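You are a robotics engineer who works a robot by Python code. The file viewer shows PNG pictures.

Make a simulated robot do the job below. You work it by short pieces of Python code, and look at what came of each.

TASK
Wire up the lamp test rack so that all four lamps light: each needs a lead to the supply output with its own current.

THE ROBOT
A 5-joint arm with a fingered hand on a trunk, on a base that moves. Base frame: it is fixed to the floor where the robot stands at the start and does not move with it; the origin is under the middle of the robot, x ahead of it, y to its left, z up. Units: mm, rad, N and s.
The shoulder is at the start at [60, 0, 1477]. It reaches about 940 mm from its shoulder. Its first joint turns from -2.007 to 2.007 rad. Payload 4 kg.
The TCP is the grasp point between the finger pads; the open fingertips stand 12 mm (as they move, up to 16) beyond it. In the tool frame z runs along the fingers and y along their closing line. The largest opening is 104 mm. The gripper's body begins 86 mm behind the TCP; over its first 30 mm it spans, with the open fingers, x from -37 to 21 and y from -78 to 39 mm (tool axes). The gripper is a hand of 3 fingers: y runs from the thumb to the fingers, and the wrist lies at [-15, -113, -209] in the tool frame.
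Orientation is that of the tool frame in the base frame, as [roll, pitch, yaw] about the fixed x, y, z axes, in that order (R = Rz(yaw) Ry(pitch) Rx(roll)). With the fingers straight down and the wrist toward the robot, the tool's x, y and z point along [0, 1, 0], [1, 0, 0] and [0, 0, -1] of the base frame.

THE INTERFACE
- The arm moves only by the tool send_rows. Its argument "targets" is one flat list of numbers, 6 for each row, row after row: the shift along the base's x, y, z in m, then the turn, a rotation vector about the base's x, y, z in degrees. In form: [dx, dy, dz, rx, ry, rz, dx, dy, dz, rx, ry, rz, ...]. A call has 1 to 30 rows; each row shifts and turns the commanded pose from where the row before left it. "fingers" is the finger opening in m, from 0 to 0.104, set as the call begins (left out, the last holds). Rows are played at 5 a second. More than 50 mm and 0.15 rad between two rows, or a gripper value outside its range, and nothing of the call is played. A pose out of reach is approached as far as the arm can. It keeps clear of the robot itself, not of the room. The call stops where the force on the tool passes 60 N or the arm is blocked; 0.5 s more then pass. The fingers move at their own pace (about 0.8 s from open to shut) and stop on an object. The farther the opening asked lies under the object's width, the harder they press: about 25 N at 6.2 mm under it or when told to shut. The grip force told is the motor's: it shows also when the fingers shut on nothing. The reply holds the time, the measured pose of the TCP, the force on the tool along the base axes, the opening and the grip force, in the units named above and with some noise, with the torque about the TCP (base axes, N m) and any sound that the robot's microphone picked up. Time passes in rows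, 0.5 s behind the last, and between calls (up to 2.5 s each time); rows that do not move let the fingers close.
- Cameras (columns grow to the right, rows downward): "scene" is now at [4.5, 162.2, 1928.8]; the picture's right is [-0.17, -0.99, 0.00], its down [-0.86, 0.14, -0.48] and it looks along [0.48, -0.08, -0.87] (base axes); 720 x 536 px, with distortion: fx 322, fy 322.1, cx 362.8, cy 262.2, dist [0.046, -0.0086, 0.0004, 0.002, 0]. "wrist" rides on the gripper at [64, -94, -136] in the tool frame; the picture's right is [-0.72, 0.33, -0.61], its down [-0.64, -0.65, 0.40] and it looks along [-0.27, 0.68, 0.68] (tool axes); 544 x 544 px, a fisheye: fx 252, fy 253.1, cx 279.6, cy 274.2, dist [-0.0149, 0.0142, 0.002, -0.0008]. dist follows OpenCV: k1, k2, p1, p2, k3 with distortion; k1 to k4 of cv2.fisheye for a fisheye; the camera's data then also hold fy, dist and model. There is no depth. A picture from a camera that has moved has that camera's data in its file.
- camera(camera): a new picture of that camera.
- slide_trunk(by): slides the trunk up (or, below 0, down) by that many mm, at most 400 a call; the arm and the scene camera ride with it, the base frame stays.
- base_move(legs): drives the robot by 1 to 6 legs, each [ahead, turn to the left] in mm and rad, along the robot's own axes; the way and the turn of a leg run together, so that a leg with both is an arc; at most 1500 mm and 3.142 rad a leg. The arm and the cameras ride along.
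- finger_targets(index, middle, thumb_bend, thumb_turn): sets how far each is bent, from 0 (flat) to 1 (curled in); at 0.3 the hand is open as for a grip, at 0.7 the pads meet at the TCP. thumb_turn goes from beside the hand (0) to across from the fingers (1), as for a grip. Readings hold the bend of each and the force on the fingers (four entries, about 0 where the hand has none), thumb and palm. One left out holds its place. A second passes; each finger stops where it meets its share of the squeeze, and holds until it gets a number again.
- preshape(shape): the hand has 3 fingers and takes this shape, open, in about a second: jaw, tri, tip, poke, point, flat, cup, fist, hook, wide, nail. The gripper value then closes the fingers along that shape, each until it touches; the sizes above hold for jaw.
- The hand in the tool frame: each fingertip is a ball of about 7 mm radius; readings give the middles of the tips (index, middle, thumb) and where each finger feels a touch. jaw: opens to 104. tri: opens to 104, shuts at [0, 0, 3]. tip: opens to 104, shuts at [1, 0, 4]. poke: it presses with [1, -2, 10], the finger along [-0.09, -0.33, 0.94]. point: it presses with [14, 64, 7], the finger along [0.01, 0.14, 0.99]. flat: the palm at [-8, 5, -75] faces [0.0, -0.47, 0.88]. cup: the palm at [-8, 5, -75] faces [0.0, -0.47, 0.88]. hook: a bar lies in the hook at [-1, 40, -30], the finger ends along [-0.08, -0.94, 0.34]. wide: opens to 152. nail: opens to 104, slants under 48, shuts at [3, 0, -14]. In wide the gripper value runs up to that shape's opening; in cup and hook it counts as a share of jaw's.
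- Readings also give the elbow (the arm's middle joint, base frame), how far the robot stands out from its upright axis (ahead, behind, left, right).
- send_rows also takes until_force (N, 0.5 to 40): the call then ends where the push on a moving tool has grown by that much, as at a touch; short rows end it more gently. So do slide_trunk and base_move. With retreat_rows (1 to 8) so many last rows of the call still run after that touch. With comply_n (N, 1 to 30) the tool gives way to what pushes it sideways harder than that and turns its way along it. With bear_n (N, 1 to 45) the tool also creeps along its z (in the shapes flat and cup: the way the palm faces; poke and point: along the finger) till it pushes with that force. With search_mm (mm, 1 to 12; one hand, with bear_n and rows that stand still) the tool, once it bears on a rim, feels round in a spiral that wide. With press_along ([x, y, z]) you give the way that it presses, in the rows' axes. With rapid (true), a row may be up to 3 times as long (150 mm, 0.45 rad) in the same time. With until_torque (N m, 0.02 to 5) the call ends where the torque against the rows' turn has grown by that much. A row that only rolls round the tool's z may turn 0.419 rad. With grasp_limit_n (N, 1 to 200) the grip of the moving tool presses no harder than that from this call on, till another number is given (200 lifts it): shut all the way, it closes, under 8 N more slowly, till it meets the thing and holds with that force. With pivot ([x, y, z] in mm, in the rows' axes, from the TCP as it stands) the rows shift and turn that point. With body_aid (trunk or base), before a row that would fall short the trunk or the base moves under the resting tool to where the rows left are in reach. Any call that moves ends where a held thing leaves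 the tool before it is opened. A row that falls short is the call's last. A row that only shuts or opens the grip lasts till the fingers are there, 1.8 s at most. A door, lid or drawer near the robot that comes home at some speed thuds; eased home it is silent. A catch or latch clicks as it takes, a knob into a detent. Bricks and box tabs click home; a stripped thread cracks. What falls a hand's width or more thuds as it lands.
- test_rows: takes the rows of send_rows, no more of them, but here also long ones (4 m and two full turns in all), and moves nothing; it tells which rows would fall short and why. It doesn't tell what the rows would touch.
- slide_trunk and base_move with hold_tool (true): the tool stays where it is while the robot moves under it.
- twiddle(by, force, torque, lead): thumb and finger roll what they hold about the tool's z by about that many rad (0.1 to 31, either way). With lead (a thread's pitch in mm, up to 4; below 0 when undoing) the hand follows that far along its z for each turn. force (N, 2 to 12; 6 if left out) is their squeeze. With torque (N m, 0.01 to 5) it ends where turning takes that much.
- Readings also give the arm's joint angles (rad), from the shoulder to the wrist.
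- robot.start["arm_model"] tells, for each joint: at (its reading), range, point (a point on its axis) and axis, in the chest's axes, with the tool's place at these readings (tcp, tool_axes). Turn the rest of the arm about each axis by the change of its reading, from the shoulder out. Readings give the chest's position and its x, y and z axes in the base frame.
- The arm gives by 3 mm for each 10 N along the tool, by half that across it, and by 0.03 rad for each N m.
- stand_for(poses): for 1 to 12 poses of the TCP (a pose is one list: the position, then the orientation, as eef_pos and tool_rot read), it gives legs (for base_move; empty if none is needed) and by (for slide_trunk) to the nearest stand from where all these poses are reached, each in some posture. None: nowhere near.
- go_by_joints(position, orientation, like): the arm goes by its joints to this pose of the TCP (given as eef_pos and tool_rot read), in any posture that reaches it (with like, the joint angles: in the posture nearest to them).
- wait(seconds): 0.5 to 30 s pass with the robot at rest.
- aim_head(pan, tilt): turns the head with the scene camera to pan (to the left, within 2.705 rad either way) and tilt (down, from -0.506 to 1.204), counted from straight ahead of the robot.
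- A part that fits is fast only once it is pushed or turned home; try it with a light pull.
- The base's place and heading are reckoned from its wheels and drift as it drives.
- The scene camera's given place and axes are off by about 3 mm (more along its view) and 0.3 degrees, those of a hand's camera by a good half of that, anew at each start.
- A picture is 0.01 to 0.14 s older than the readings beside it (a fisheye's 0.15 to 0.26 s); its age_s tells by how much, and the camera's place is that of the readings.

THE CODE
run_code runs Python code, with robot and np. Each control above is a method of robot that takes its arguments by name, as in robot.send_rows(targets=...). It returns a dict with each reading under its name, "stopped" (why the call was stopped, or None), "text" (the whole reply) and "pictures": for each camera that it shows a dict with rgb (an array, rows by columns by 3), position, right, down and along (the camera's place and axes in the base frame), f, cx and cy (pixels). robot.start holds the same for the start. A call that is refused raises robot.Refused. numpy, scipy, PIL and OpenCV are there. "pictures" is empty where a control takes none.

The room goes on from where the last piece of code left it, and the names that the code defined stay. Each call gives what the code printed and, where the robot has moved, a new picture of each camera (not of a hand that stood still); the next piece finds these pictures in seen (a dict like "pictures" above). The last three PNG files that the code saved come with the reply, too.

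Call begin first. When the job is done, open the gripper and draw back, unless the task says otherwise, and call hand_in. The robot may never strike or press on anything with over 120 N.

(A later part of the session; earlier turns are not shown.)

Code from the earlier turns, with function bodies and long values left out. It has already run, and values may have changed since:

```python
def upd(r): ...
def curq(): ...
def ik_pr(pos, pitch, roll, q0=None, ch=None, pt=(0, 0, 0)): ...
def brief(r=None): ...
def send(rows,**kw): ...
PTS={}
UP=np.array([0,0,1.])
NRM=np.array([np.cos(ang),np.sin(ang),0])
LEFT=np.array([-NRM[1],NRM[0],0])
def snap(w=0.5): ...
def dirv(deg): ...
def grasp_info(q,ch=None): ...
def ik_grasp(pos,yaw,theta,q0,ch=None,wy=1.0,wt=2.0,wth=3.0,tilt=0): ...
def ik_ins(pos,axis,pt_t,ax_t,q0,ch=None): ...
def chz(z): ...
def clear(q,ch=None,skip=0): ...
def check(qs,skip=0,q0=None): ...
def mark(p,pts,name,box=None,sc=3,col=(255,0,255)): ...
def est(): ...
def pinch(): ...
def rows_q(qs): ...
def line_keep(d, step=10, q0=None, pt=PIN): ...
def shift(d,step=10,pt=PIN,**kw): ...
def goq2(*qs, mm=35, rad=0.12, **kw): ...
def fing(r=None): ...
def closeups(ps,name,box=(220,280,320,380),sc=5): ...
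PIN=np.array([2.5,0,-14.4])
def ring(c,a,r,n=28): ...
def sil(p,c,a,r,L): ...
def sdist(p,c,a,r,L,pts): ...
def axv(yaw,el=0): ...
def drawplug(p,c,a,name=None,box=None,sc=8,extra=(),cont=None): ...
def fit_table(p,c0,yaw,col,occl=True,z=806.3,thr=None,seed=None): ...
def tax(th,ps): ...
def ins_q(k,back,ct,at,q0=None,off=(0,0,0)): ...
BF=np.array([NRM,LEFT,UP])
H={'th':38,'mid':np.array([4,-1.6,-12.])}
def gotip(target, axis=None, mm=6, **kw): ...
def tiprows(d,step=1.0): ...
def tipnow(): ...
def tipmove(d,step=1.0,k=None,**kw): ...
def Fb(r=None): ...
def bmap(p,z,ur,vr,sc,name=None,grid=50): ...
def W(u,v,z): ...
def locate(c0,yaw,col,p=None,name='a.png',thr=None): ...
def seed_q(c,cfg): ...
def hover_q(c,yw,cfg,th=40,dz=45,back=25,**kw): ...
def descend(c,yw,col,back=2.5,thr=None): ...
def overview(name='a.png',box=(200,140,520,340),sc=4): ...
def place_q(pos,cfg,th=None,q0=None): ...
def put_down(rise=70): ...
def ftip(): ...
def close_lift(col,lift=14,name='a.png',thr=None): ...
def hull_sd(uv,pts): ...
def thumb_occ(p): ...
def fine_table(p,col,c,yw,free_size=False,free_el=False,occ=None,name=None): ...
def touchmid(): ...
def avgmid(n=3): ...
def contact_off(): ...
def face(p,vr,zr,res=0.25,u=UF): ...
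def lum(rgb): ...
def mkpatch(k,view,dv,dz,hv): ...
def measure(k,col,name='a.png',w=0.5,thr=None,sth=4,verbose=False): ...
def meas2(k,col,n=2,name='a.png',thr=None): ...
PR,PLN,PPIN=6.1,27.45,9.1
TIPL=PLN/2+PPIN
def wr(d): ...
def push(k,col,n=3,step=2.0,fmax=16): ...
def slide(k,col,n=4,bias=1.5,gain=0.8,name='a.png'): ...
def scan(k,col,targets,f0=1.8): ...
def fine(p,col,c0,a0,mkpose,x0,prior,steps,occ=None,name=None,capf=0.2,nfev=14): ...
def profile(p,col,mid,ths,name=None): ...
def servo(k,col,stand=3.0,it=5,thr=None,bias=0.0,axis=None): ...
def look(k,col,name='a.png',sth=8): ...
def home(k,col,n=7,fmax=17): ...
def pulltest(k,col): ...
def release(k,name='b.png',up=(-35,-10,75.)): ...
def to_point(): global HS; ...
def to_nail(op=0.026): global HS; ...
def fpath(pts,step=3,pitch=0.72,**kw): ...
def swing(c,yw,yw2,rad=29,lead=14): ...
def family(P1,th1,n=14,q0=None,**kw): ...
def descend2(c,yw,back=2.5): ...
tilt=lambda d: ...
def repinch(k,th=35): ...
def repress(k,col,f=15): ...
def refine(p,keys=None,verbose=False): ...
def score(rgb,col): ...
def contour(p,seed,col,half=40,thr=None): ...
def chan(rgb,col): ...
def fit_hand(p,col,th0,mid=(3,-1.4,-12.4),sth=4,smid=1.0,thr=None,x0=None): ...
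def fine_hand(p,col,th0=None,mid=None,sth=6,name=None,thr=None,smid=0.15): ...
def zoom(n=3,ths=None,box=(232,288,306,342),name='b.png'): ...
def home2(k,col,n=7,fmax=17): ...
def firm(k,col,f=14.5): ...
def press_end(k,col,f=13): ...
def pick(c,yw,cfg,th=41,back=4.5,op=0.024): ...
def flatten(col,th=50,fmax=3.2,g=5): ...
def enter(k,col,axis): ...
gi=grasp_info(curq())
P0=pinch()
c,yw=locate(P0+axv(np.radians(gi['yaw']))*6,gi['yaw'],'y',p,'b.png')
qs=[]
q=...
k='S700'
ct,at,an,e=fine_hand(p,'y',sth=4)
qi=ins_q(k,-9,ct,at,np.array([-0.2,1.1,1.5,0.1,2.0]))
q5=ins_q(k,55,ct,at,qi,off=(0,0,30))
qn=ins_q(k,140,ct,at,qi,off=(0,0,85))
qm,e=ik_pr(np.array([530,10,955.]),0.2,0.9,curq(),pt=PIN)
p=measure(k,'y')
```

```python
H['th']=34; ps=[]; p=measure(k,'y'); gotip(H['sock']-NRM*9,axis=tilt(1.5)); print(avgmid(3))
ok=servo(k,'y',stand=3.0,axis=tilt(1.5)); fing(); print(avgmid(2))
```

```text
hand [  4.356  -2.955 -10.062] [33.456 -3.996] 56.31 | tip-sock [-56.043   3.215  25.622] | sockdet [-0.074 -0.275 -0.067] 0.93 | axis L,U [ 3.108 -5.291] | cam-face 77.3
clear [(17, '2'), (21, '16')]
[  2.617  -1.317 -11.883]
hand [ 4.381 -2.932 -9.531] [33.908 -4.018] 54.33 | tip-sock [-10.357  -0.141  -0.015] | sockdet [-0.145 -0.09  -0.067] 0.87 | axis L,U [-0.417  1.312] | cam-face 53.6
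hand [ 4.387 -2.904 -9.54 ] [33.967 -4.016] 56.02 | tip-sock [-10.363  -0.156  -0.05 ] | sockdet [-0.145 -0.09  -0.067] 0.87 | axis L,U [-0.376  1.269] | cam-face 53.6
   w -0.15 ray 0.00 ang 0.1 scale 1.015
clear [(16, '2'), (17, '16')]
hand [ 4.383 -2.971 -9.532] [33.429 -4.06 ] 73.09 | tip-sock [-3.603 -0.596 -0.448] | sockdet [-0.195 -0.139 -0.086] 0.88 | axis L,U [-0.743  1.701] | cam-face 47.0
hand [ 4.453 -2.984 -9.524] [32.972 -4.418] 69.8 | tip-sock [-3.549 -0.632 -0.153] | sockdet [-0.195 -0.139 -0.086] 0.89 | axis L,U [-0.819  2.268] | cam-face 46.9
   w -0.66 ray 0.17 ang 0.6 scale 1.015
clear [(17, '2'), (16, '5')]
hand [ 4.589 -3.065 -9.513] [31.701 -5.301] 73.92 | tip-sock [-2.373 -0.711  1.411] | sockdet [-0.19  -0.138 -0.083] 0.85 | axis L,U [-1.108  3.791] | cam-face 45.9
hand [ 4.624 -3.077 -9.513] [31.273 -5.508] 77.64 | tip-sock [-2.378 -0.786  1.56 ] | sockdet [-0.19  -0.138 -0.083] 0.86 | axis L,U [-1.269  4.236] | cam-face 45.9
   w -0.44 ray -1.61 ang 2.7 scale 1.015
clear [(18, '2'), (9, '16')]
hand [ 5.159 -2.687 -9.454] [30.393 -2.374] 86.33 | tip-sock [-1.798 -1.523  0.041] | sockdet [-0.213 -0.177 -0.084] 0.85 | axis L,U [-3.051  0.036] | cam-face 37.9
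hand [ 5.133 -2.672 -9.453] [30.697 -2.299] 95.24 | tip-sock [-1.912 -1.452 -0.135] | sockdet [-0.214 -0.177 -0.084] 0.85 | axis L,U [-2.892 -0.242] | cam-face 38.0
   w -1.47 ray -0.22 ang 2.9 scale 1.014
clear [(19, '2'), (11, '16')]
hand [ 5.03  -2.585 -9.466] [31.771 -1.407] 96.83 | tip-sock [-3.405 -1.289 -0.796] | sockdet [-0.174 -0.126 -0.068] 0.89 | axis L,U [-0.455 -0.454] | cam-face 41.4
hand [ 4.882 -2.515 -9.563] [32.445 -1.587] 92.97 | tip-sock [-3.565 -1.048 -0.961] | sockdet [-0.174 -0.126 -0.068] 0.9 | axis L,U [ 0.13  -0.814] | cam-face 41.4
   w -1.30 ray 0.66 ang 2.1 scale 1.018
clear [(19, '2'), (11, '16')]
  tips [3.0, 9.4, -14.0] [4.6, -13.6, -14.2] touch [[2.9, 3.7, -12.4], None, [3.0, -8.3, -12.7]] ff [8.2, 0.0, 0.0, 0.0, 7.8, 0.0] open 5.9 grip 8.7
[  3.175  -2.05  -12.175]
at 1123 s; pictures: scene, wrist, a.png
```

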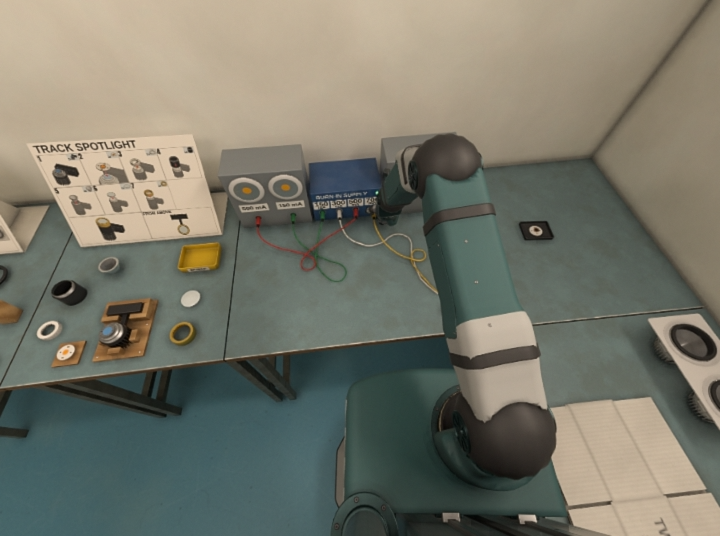

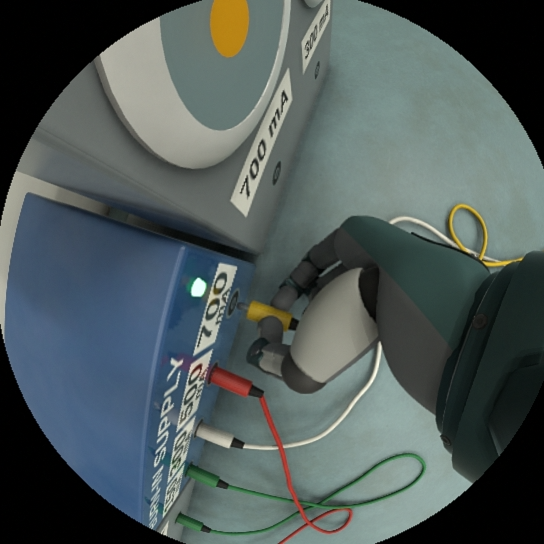

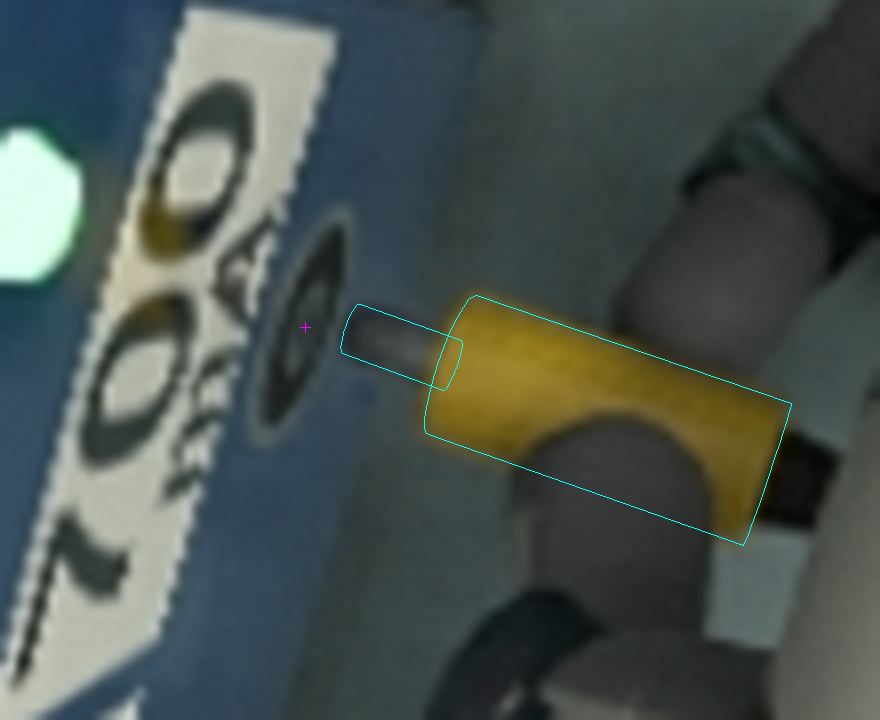

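```python
_fine_hand2=fine_hand
def fine_hand(p,col,th0=None,mid=None,sth=6,name=None,thr=None,smid=0.15):
    if H.get('lock'): return _fine_hand2(p,col,H['lock'],mid,0.4,name,thr,smid)
    return _fine_hand2(p,col,th0,mid,sth,name,thr,smid)
H['lock']=33.0
ok=servo(k,'y',stand=3.0,axis=tilt(1.0),it=4); fing()
```

```text
hand [  5.159  -2.982 -10.212] [32.943 -1.505] 85.87 | tip-sock [-3.429  0.059  0.584] | sockdet [-0.23  -0.162 -0.087] 0.88 | axis L,U [ 0.442 -1.259] | cam-face 41.1
hand [  5.164  -2.981 -10.211] [32.901 -1.432] 83.24 | tip-sock [-3.433  0.026  0.562] | sockdet [-0.23  -0.162 -0.087] 0.88 | axis L,U [ 0.362 -1.281] | cam-face 41.1
   w 0.14 ray -0.56 ang 2.3 scale 1.012
aligned
  tips [3.0, 9.4, -14.0] [4.6, -13.6, -14.2] touch [[3.7, 3.4, -11.7], None, [2.0, -7.5, -12.1]] ff [8.2, 0.0, 0.0, 0.0, 7.8, 0.0] open 5.9 grip 9.2
at 1124 s; pictures: scene, wrist, a.png
```

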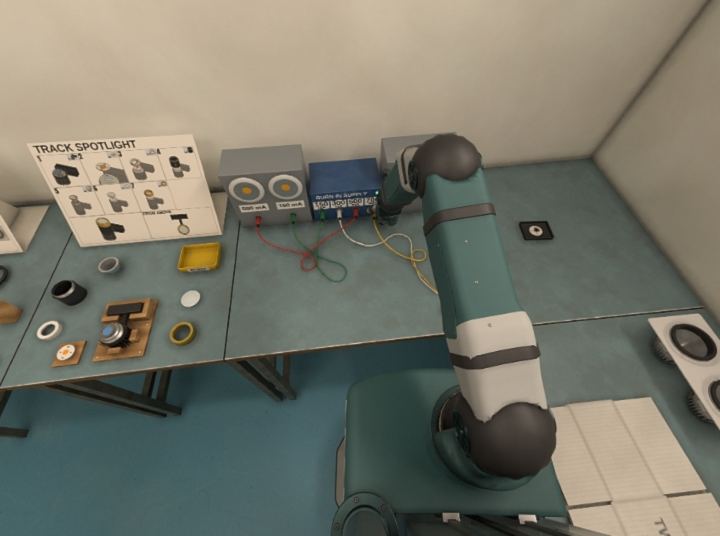

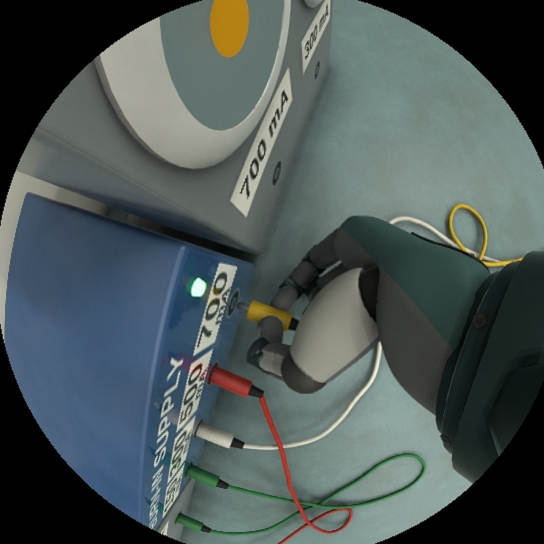

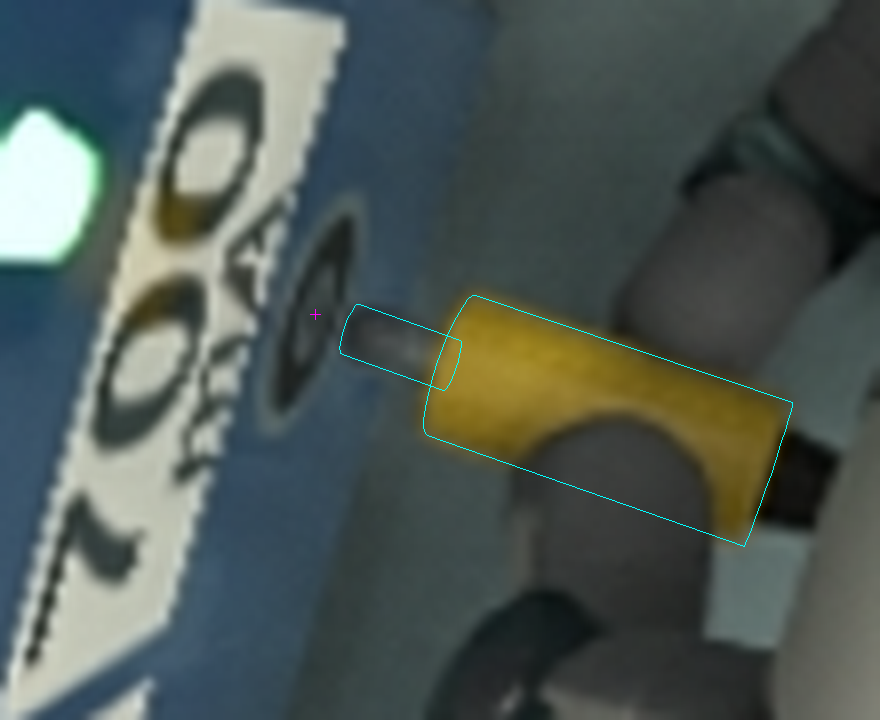

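```python
def feel(k,col,d0=5.0,n=4,lat=(0,0)):
    tipmove([d0,lat[0],lat[1]],0.7,until_force=2.5); look(k,col); fing()
    for i in range(n):
        e=BF@(H['tip']-PTS[k]); F=Fb()
        if e[0]>2.0: return 'in'
        if F[0]<-2.8: return 'blocked'
        tipmove([1.2,np.clip(F[1]*0.3,-0.6,0.6),np.clip(F[2]*0.3,-0.6,0.6)],0.45); look(k,col); fing()
    return 'in' if (BF@(H['tip']-PTS[k]))[0]>2 else 'unsure'
print(feel(k,'y',5.0,3,(0,-0.5)))
```

```text
moved; F(N,L,U) [-1.807 -0.79   0.8  ] tip [ 1.698 -0.142  0.957] open 6.9 grip 7.0  []
  look: tip [ 0.237 -0.317  0.859] ctr [-22.585  -0.109   1.109] axis [-0.5 -0.6] hand [  4.2  -3.1 -10.7] [31.9 -1.3] F [-2.086 -0.595 -0.73 ] cam 36.3
  tips [3.4, 8.4, -13.7] [1.6, -13.4, -14.7] touch [[1.7, 4.2, -10.4], None, [1.6, -7.8, -12.0]] ff [4.6, 0.0, 0.0, 0.0, 4.3, 0.0] open 6.5 grip 6.9
moved; F(N,L,U) [-3.61   0.132 -0.3  ] tip [2.842 1.281 0.502] open 6.2 grip 8.8  []
  look: tip [ 0.933 -0.469  1.671] ctr [-21.848   0.442   0.579] axis [-2.3  2.7] hand [  4.4  -3.1 -10.8] [28.2 -2.3] F [-3.341 -0.314  0.08 ] cam 35.8
  tips [4.3, 9.4, -12.5] [1.6, -13.4, -14.7] touch [[3.4, 4.7, -9.6], None, [3.7, -8.1, -10.2]] ff [8.4, 0.0, 0.0, 0.0, 7.9, 0.0] open 6.2 grip 8.7
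blocked
at 1128 s; pictures: scene, wrist, a.png
```

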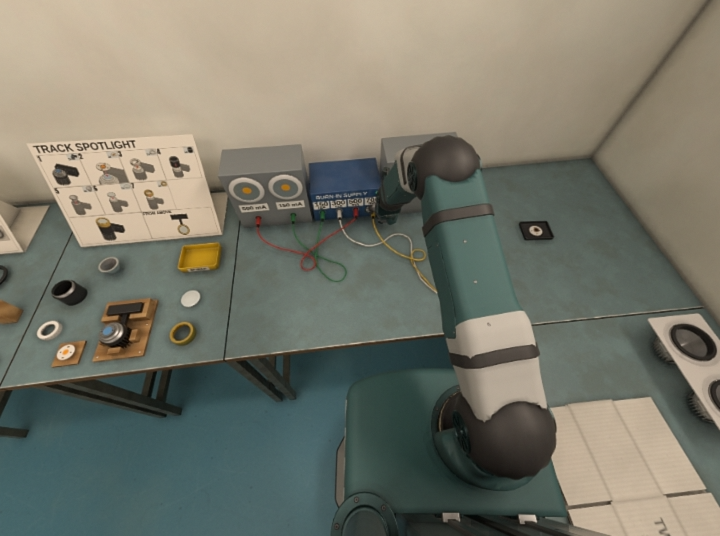

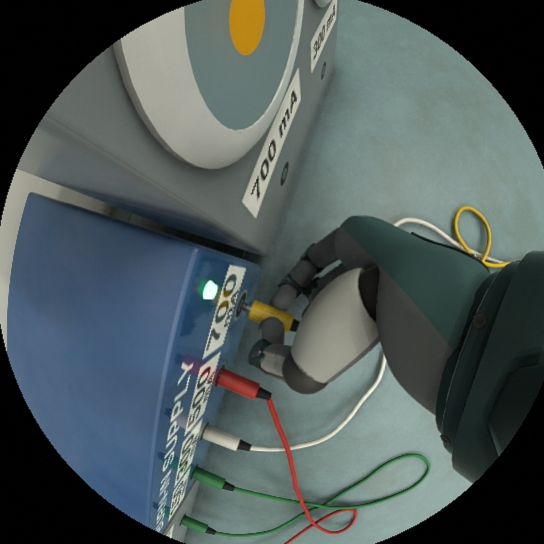

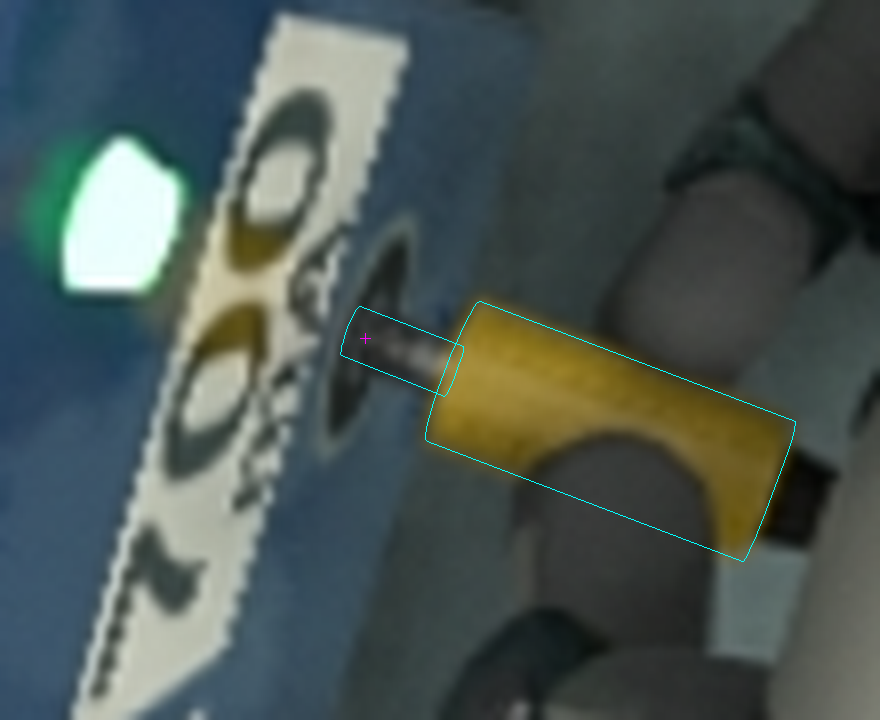

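```python
print(avgmid(3)); look(k,'y')
r=upd(robot.send_rows(targets=[0]*6*3,fingers=0,grasp_limit_n=16)); fing()
tipmove([1.0,0,0],0.5); print(avgmid(2)); look(k,'y'); fing()
```

```text
[ 3.5   -1.55  -9.833]
  look: tip [ 1.06  -0.08  -0.669] ctr [-21.742   0.778  -1.245] axis [-2.2  1.4] hand [ 3.7 -2.  -9.4] [29.3 -1.5] F [-3.4   -0.216  0.11 ] cam 35.7
  tips [3.3, 8.9, -13.1] [1.6, -13.4, -14.7] touch [[2.7, 4.5, -10.2], None, [4.9, -7.7, -9.7]] ff [13.2, 0.0, 0.0, 0.0, 14.2, 0.0] open 5.8 grip 15.4
moved; F(N,L,U) [-3.538  0.727 -0.3  ] tip [2.285 1.349 0.974] open 5.4 grip 15.8  []
[ 3.125 -1.875 -9.925]
  look: tip [ 1.25  -0.013 -1.217] ctr [-21.531   1.297  -0.684] axis [-3.3 -1.3] hand [ 3.6 -2.1 -9.5] [30.5  1.4] F [-4.09   0.915  0.62 ] cam 35.8
  tips [3.3, 8.9, -13.1] [1.6, -13.4, -14.7] touch [[2.1, 3.8, -9.9], None, [3.7, -8.4, -9.9]] ff [13.3, 0.0, 0.0, 0.1, 13.5, 0.0] open 5.4 grip 15.9
at 1133 s; pictures: scene, wrist, a.png
```

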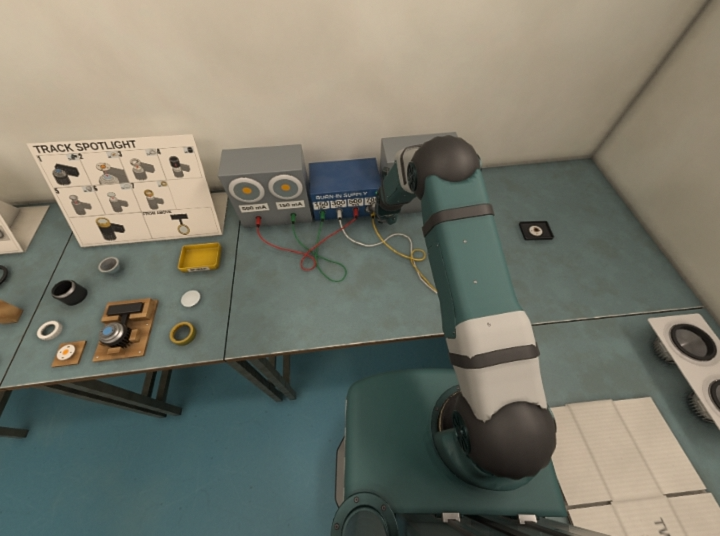

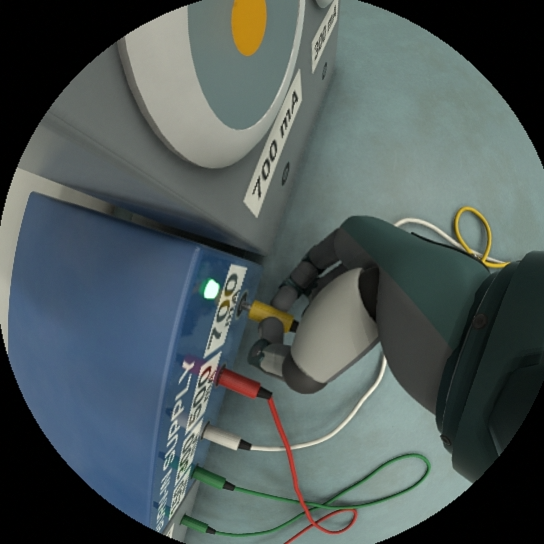

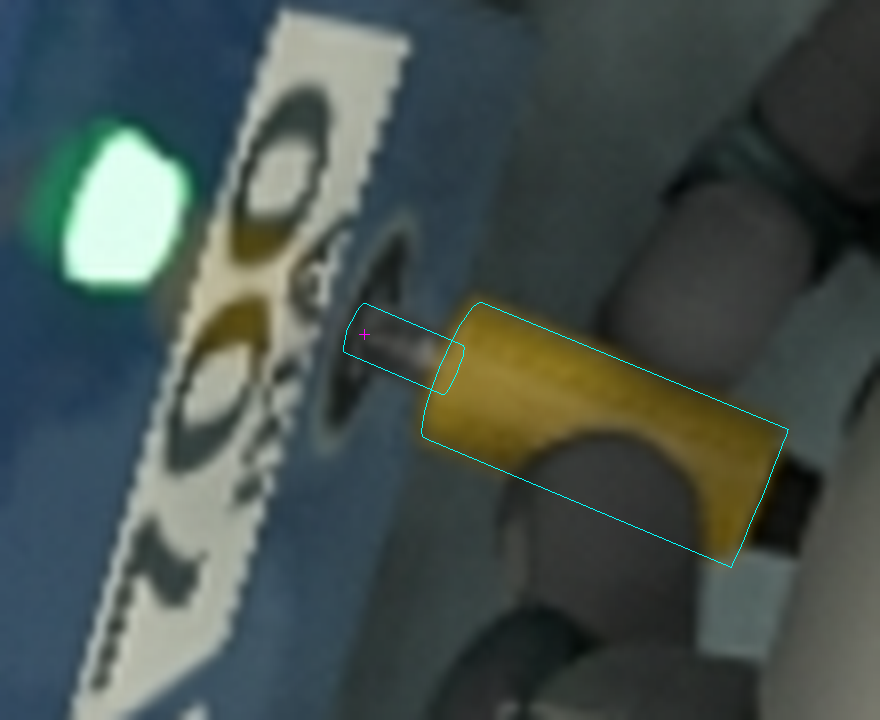

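```python
tipmove([1.6,-0.6,0.2],0.55); print(avgmid(2)); look(k,'y'); fing()
```

```text
moved; F(N,L,U) [-5.032  1.713  2.   ] tip [ 2.841  0.361 -0.175] open 5.4 grip 16.7  []
[ 2.975 -2.25  -9.6  ]
  look: tip [ 1.744  0.13  -1.989] ctr [-21.07    0.847  -1.863] axis [-1.8 -0.3] hand [ 3.1 -2.2 -9.6] [30.8 -0.2] F [-5.318  1.757  2.54 ] cam 35.1
  tips [3.3, 8.9, -13.1] [1.9, -12.9, -14.6] touch [[1.8, 4.4, -10.4], None, [4.6, -7.6, -9.0]] ff [13.5, 0.1, 0.1, 0.1, 15.9, 0.0] open 5.4 grip 16.0
at 1136 s; pictures: scene, wrist, a.png
```

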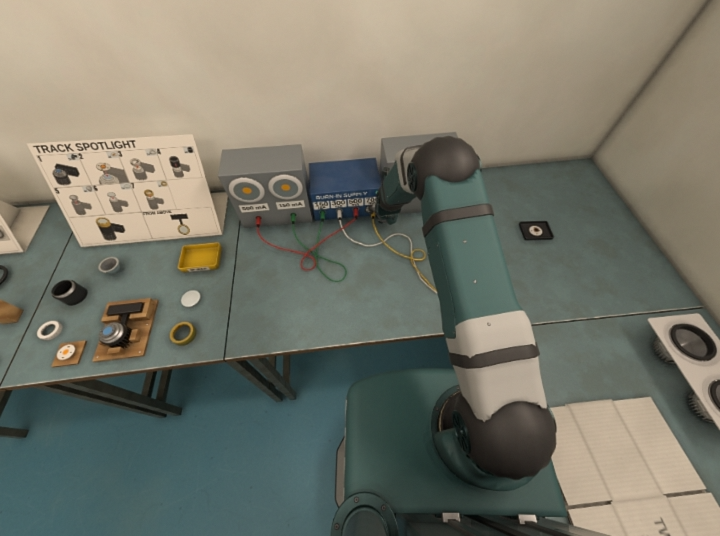

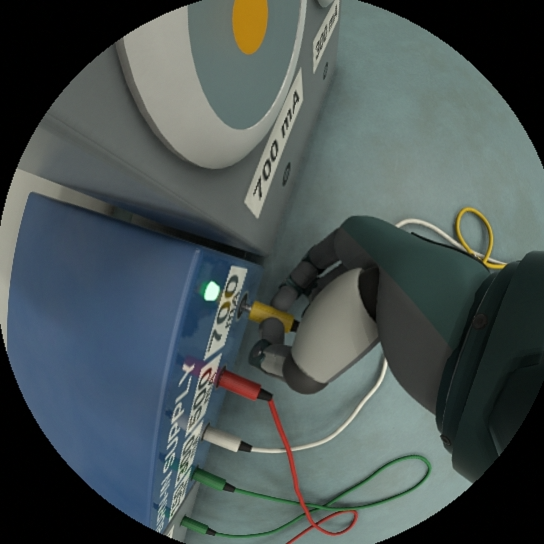

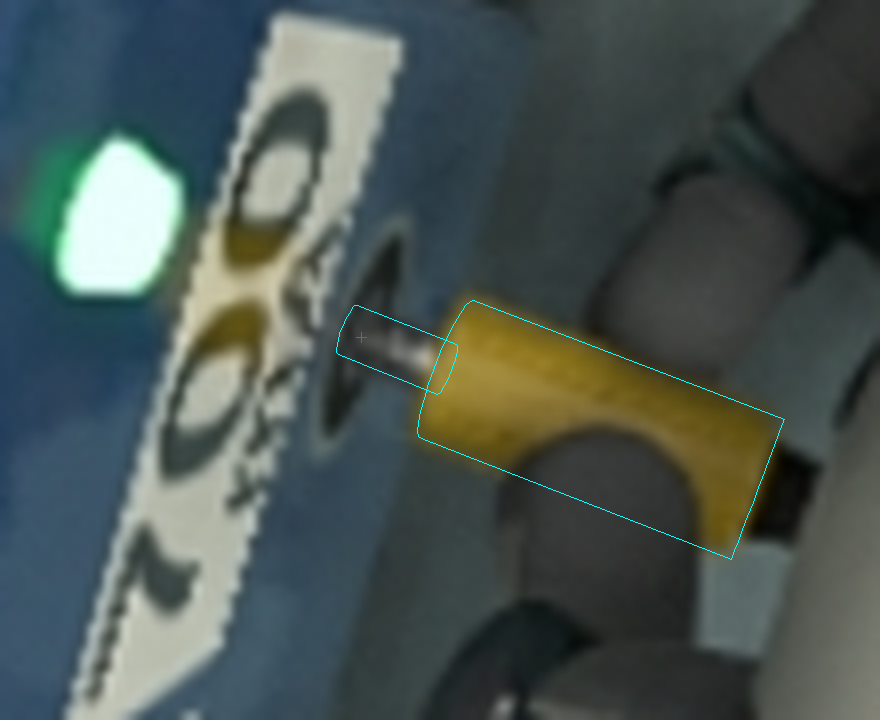

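```python
for i in range(3):
    F=Fb(); tipmove([1.0,np.clip(F[1]*0.15,-0.4,0.4),np.clip(F[2]*0.4,-0.8,1.0)],0.5); avgmid(2); look(k,'y'); fing()
    if Fb()[0]<-8 or H['mid'][2]>-8.3: break
```

```text
moved; F(N,L,U) [-5.909  1.113  0.9  ] tip [4.018 0.045 0.881] open 5.3 grip 16.5  []
  look: tip [ 2.607  0.114 -1.58 ] ctr [-20.202   0.426  -0.8  ] axis [-0.8 -2. ] hand [ 3.  -2.1 -9.5] [32.7  0.1] F [-5.173  1.206  0.99 ] cam 33.9
  tips [3.3, 8.9, -13.1] [1.9, -12.9, -14.6] touch [[1.7, 4.3, -10.2], None, [3.3, -7.7, -10.0]] ff [13.1, 0.1, 0.1, 0.0, 13.9, 0.1] open 5.3 grip 15.9
moved; F(N,L,U) [-1.08   0.231  1.9  ] tip [ 7.732 -0.351  1.686] open 5.6 grip 14.7  []
  look: tip [ 3.121 -0.239 -0.575] ctr [-19.509   2.73   -0.321] axis [-7.5 -0.6] hand [ 0.6 -3.1 -9.1] [27.1  4.1] F [-2.085  1.338  2.45 ] cam 31.7
  tips [4.2, 8.3, -14.3] [5.0, -14.6, -13.9] touch [[-0.2, 3.2, -8.6], None, [3.2, -8.6, -7.8]] ff [12.7, 0.0, 0.0, 0.0, 15.9, 0.0] open 5.3 grip 16.3
moved; F(N,L,U) [-3.126 -0.027  1.   ] tip [6.632 0.903 1.402] open 5.3 grip 15.8  []
  look: tip [ 3.182 -0.098 -1.092] ctr [-19.426   3.032  -0.834] axis [-7.9 -0.6] hand [ 0.3 -2.5 -8.6] [26.9  4.3] F [-3.081 -1.332  1.5  ] cam 31.5
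  tips [4.2, 8.9, -13.2] [5.1, -13.3, -13.9] touch [[-0.2, 4.0, -8.7], None, [3.1, -8.2, -8.3]] ff [15.8, 0.0, 0.0, 0.1, 15.9, 0.0] open 5.3 grip 16.1
at 1143 s; pictures: scene, wrist, a.png
```

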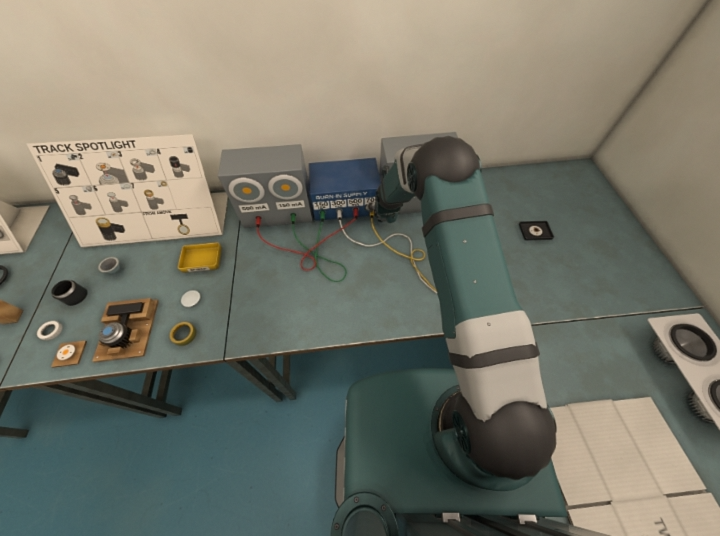

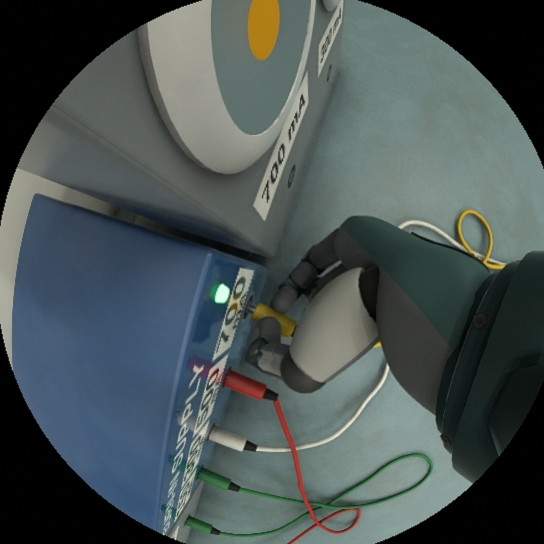

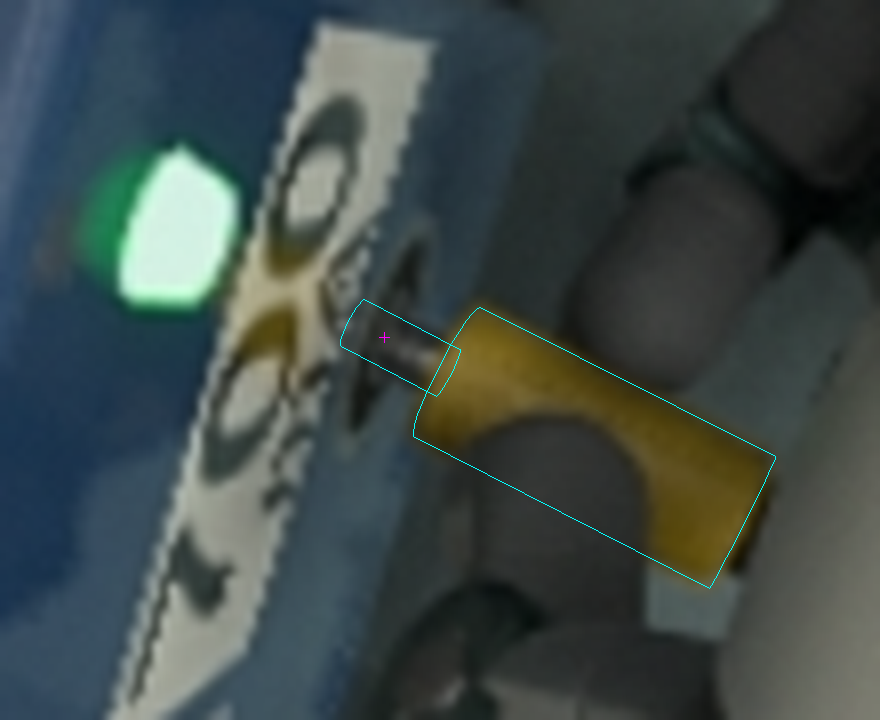

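```python
pa=snap(0)
r=upd(robot.send_rows(targets=[0]*6*3,fingers=0.019)); fing(); pb=snap()
r=upd(robot.finger_targets(middle=1.0)); print(r['bend'],r['fingertips']); pc=refine(snap()); fing(); print(Fb())
closeups([pa,pb,pc],'a.png',box=(220,260,330,370),sc=4); drawplug(pc,PTS[k]+NRM*(3.2-TIPL),NRM,'b.png')
```

```text
tips [2.6, 17.2, -13.6] [2.8, -17.5, -13.3] touch None ff [0.0, 0.0, 0.0, 0.1, 0.0, 0.1] open 19.8 grip 0.0
[0.72, 1.0, 0.5, 1.0] [[2.6, 17.2, -13.6], [-8.9, -6.9, -56.6], [3.4, -17.7, -14.6]]
  tips [2.6, 17.2, -13.6] [3.4, -17.7, -14.6] touch None ff [0.0, 0.0, 0.0, 0.0, 0.0, 0.0] open 19.4 grip 0.1
[-0.046  0.288 -0.1  ]
at 1147 s; pictures: scene, wrist, a.png, b.png
```

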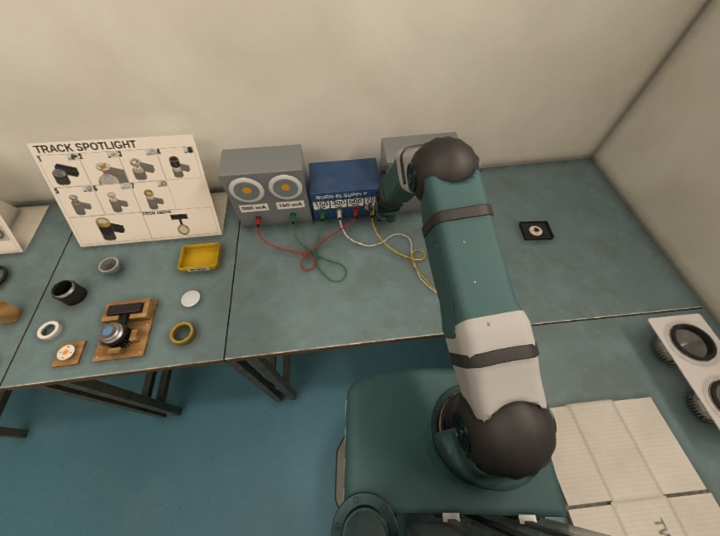

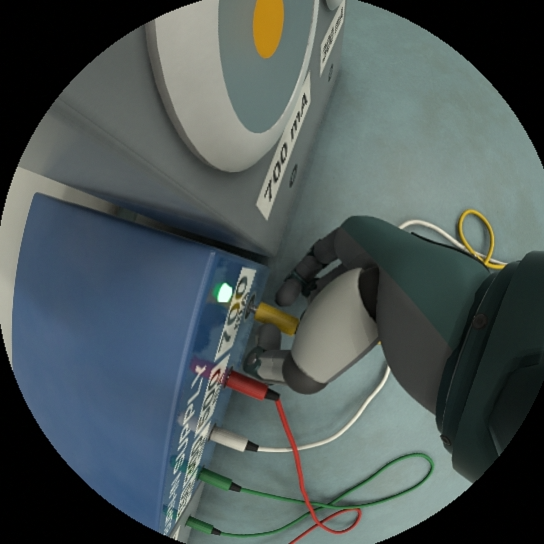

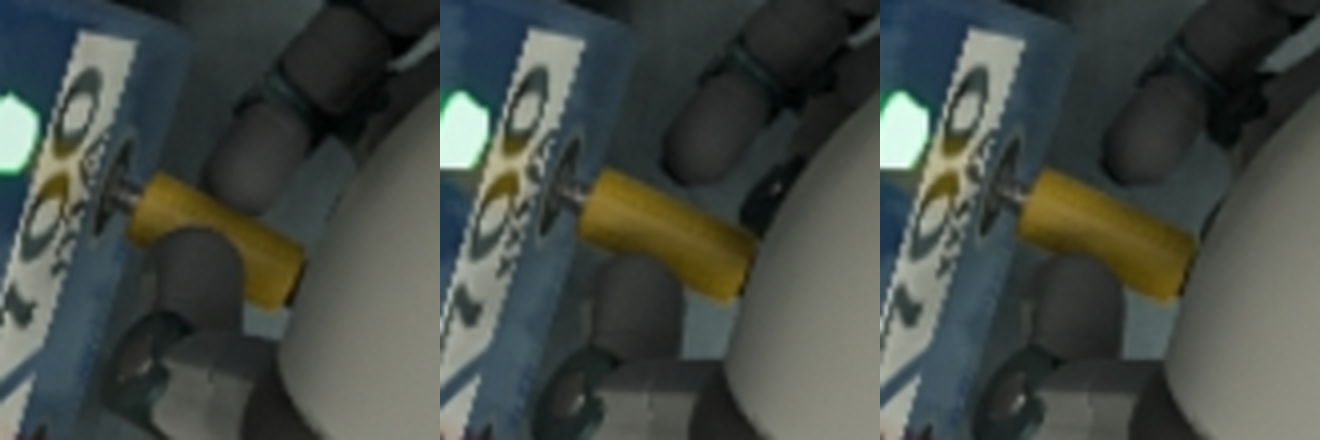

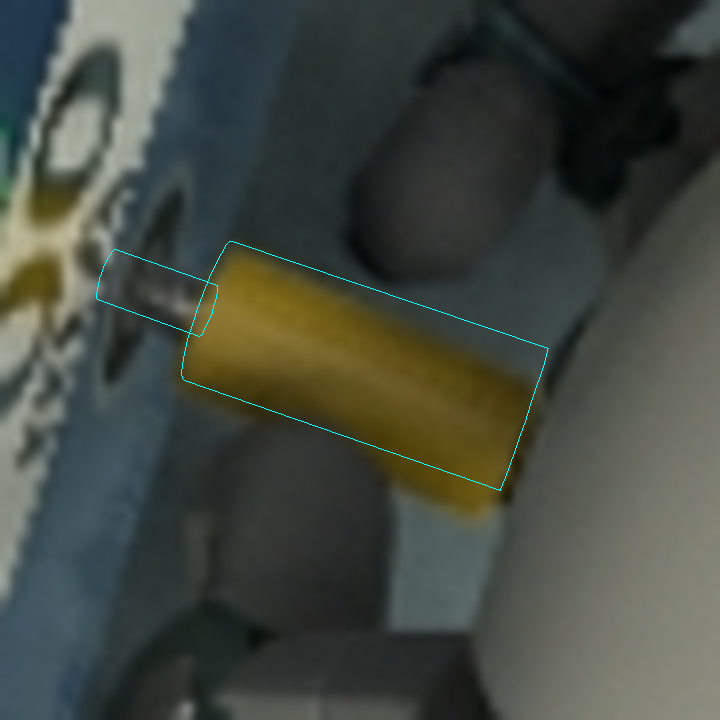

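```python
def fit_sock(p,k,col,d0=3.2,l0=-6,u0=3,su=5):
    def mk(x):
        a=BF.T@np.array([1,np.tan(x[1]),np.tan(x[2])]); a/=np.linalg.norm(a); return PTS[k]+LEFT*x[3]+a*(x[0]-TIPL),a,PR*1.013,PLN*1.013
    x0=np.r_[d0,np.radians([l0,u0]),0]; c0,a0,_,_=mk(x0)
    x,e=fine(p,col,c0,a0,mk,x0,lambda x:np.r_[(np.degrees(x[2])-u0)/su,x[3]/0.4],[.25,.02,.03,.2],thumb_occ(p))
    c,a,_,_=mk(x); print('depth %.2f tiltL %.1f tiltU %.1f off %.2f cost %.0f'%(x[0],np.degrees(x[1]),np.degrees(x[2]),x[3],e),'in tool',p['R'].T@(c-p['tcp'])); return c,a
cc,aa=fit_sock(pc,k,'y'); drawplug(pc,cc,aa,'b.png')
midT=np.array([3.0,-0.5,-14.6]); d=(cc-aa*3.8)-(pc['tcp']+pc['R']@midT); print('move',BF@d,pc['R'].T@d)
```

```text
depth 3.19 tiltL -5.7 tiltU 2.5 off 0.14 cost 160 in tool [  0.039  -1.592 -10.401]
move [-4.041  4.739 -3.079] [-6.373 -1.125  2.527]
at 1147 s; pictures: b.png
```

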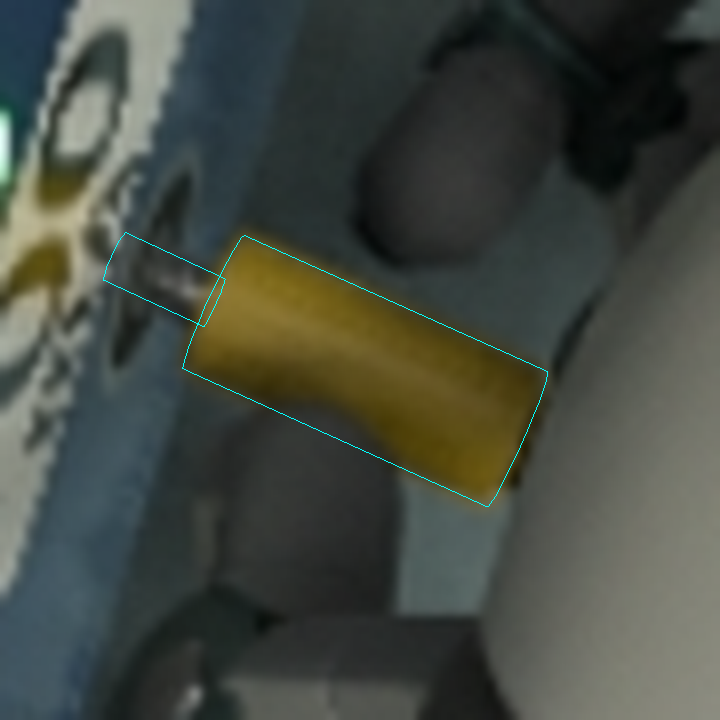

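```python
r=send(rows_q(line_keep(d,1.5)),until_force=2.5); fing(); print(r['stopped'])
pc=refine(snap()); cc,aa=fit_sock(pc,k,'y'); drawplug(pc,cc,aa,'b.png')
d=(cc-aa*3.8)-(pc['tcp']+pc['R']@midT); print('move',BF@d,pc['R'].T@d)
```

```text
tips [2.6, 17.2, -13.6] [3.4, -17.7, -14.6] touch None ff [0.0, 0.0, 0.1, 0.0, 0.0, 0.1] open 19.4 grip 0.2
None
depth 3.16 tiltL -5.5 tiltU 2.9 off 0.18 cost 254 in tool [  4.924  -0.822 -12.805]
move [-1.188  0.89  -0.392] [-1.495 -0.325  0.136]
at 1148 s; pictures: scene, wrist, b.png
```

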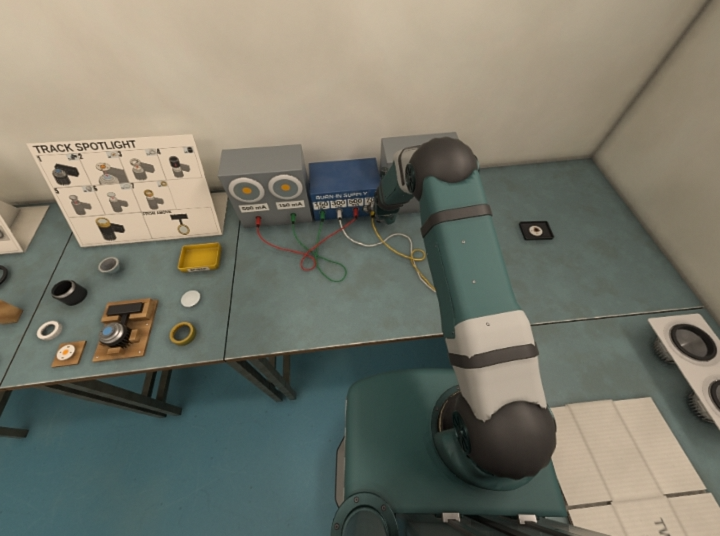

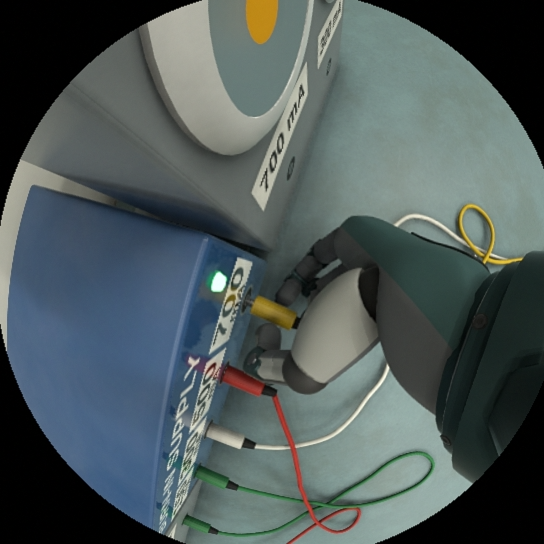

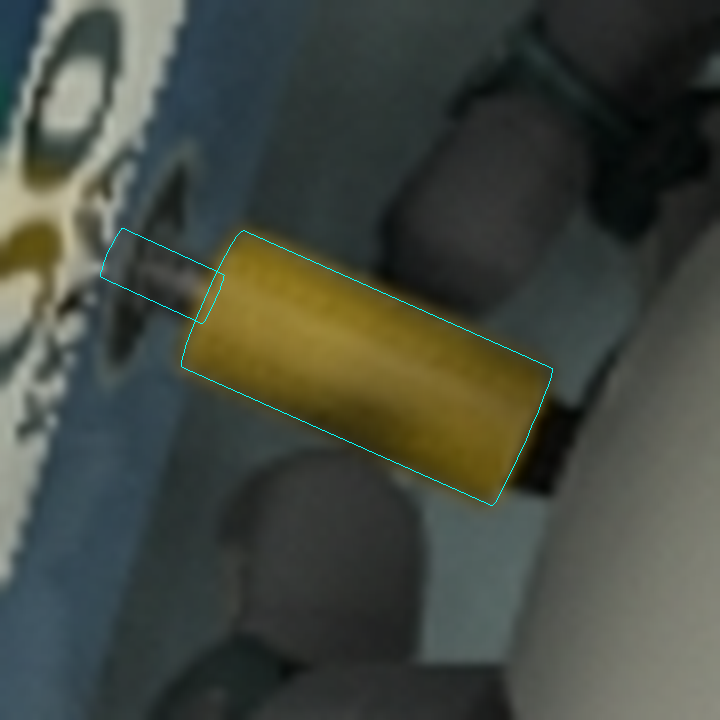

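```python
midT=np.array([3.0,-1.6,-14.6]); d=(cc-aa*3.8)-(pc['tcp']+pc['R']@midT)
r=send(rows_q(line_keep(d,0.7))); upd(robot.wait(seconds=0.5))
r=upd(robot.send_rows(targets=[0]*6*5,fingers=0,grasp_limit_n=14)); fing(); print(avgmid(3)); H['lock']=None; H['th']=31
p=look(k,'y',sth=3); cc,aa=fit_sock(p,k,'y'); H['ct']=p['R'].T@(cc-p['tcp']); H['at']=p['R'].T@aa; print(H['ct'],H['at'])
```

```text
tips [4.1, 9.9, -12.9] [3.4, -12.5, -14.0] touch [[4.2, 5.5, -14.5], None, [2.7, -6.5, -15.5]] ff [6.1, 0.0, 0.0, 0.0, 5.6, 0.0] open 7.4 grip 6.3
[  3.483  -1.233 -14.467]
  look: tip [ 2.836 -0.422  1.229] ctr [-19.774   1.887  -0.875] axis [-5.8  5.3] hand [  7.2  -1.6 -12.6] [23.9 -1.4] F [-1.42  -0.665 -0.25 ] cam 35.1
depth 2.82 tiltL -5.6 tiltU 3.0 off -0.00 cost 90 in tool [  7.024  -1.533 -12.547]
[  7.024  -1.533 -12.547] [0.901 0.    0.434]
at 1154 s; pictures: scene, wrist, a.png
```

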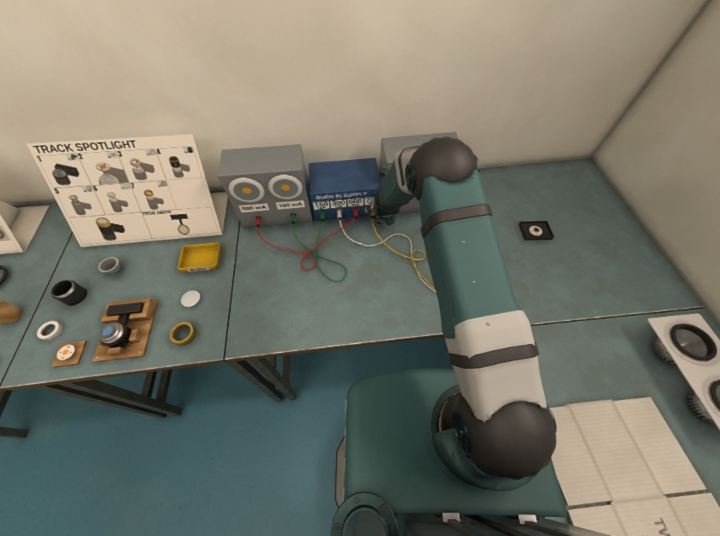

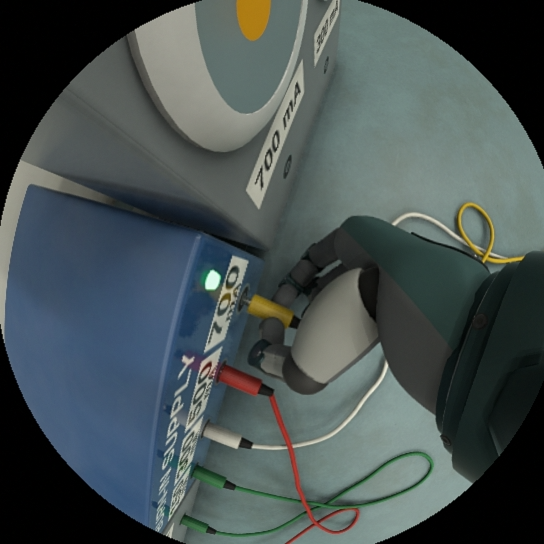

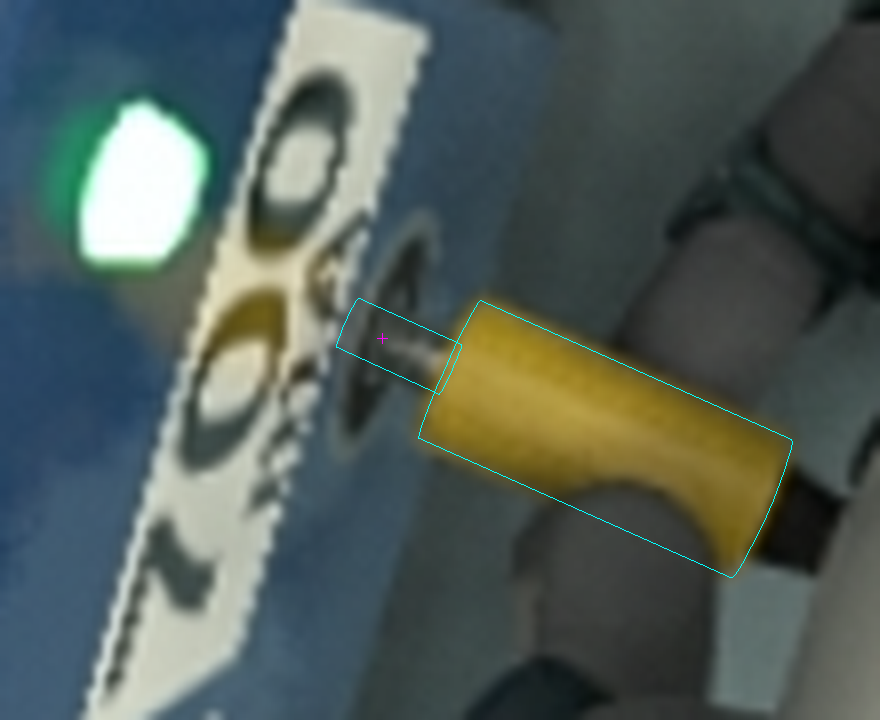

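```python
tipmove([0.6,-2.0,0.9],0.5); look(k,'y',sth=3)
r=upd(robot.send_rows(targets=[0]*6*3,fingers=0,grasp_limit_n=22)); look(k,'y',sth=3)
print(home2(k,'y')); fing()
```

```text
moved; F(N,L,U) [-2.597  1.017 -1.   ] tip [ 3.08  -1.71   0.196] open 7.8 grip 10.8  []
  look: tip [ 2.804 -0.138 -0.025] ctr [-20.005   0.476  -0.629] axis [-1.5  1.5] hand [  6.3  -1.7 -12.6] [29.6 -1.8] F [-2.645  0.368  0.39 ] cam 34.7
  look: tip [ 2.899 -0.237  0.168] ctr [-19.901   0.041  -0.871] axis [-0.7  2.6] hand [  6.5  -1.7 -12.6] [29.4 -3.3] F [-2.651 -0.356  0.03 ] cam 34.7
moved; F(N,L,U) [-5.294 -0.472 -0.4  ] tip [ 3.096 -2.585 -0.204] open 6.2 grip 21.6  []
  look: tip [ 2.929 -0.245  0.368] ctr [-19.877   0.07   -0.508] axis [-0.8  2.2] hand [  6.2  -1.6 -12.8] [29.6 -3. ] F [-5.074 -0.397 -0.86 ] cam 34.0
moved; F(N,L,U) [-8.896  0.565 -0.9  ] tip [ 5.389 -2.305  0.865] open 6.4 grip 22.2  []
  look: tip [ 3.715 -0.202  0.163] ctr [-19.091  -0.152  -0.77 ] axis [-0.1  2.3] hand [  6.1  -1.6 -12.8] [30.  -3.5] F [-8.868  0.461 -0.41 ] cam 33.4
moved; F(N,L,U) [-11.14    0.332  -0.5  ] tip [ 5.218 -3.144  0.998] open 6.4 grip 22.0  []
  look: tip [ 4.299 -0.181  0.499] ctr [-18.516  -0.608  -0.012] axis [1.1 1.3] hand [  5.8  -1.6 -12.9] [31.6 -3.7] F [-10.598   0.397  -1.05 ] cam 32.5
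moved; F(N,L,U) [-9.119  0.391 -1.   ] tip [ 8.078 -2.908  1.509] open 6.3 grip 21.9  ['heard: snap']
  look: tip [ 7.423 -0.786  4.535] ctr [-15.061  -0.498   0.617] axis [-0.7  9.9] hand [  6.6  -1.8 -13. ] [24.2 -8.3] F [-8.759 -0.055 -1.44 ] cam 29.9
['heard: snap']
  tips [4.1, 9.0, -14.2] [2.9, -11.5, -15.4] touch [[3.7, 5.4, -14.4], None, [3.2, -7.3, -15.3]] ff [21.3, 0.0, 0.0, 0.0, 20.2, 0.0] open 6.3 grip 21.6
at 1163 s; pictures: scene, wrist, a.png
```

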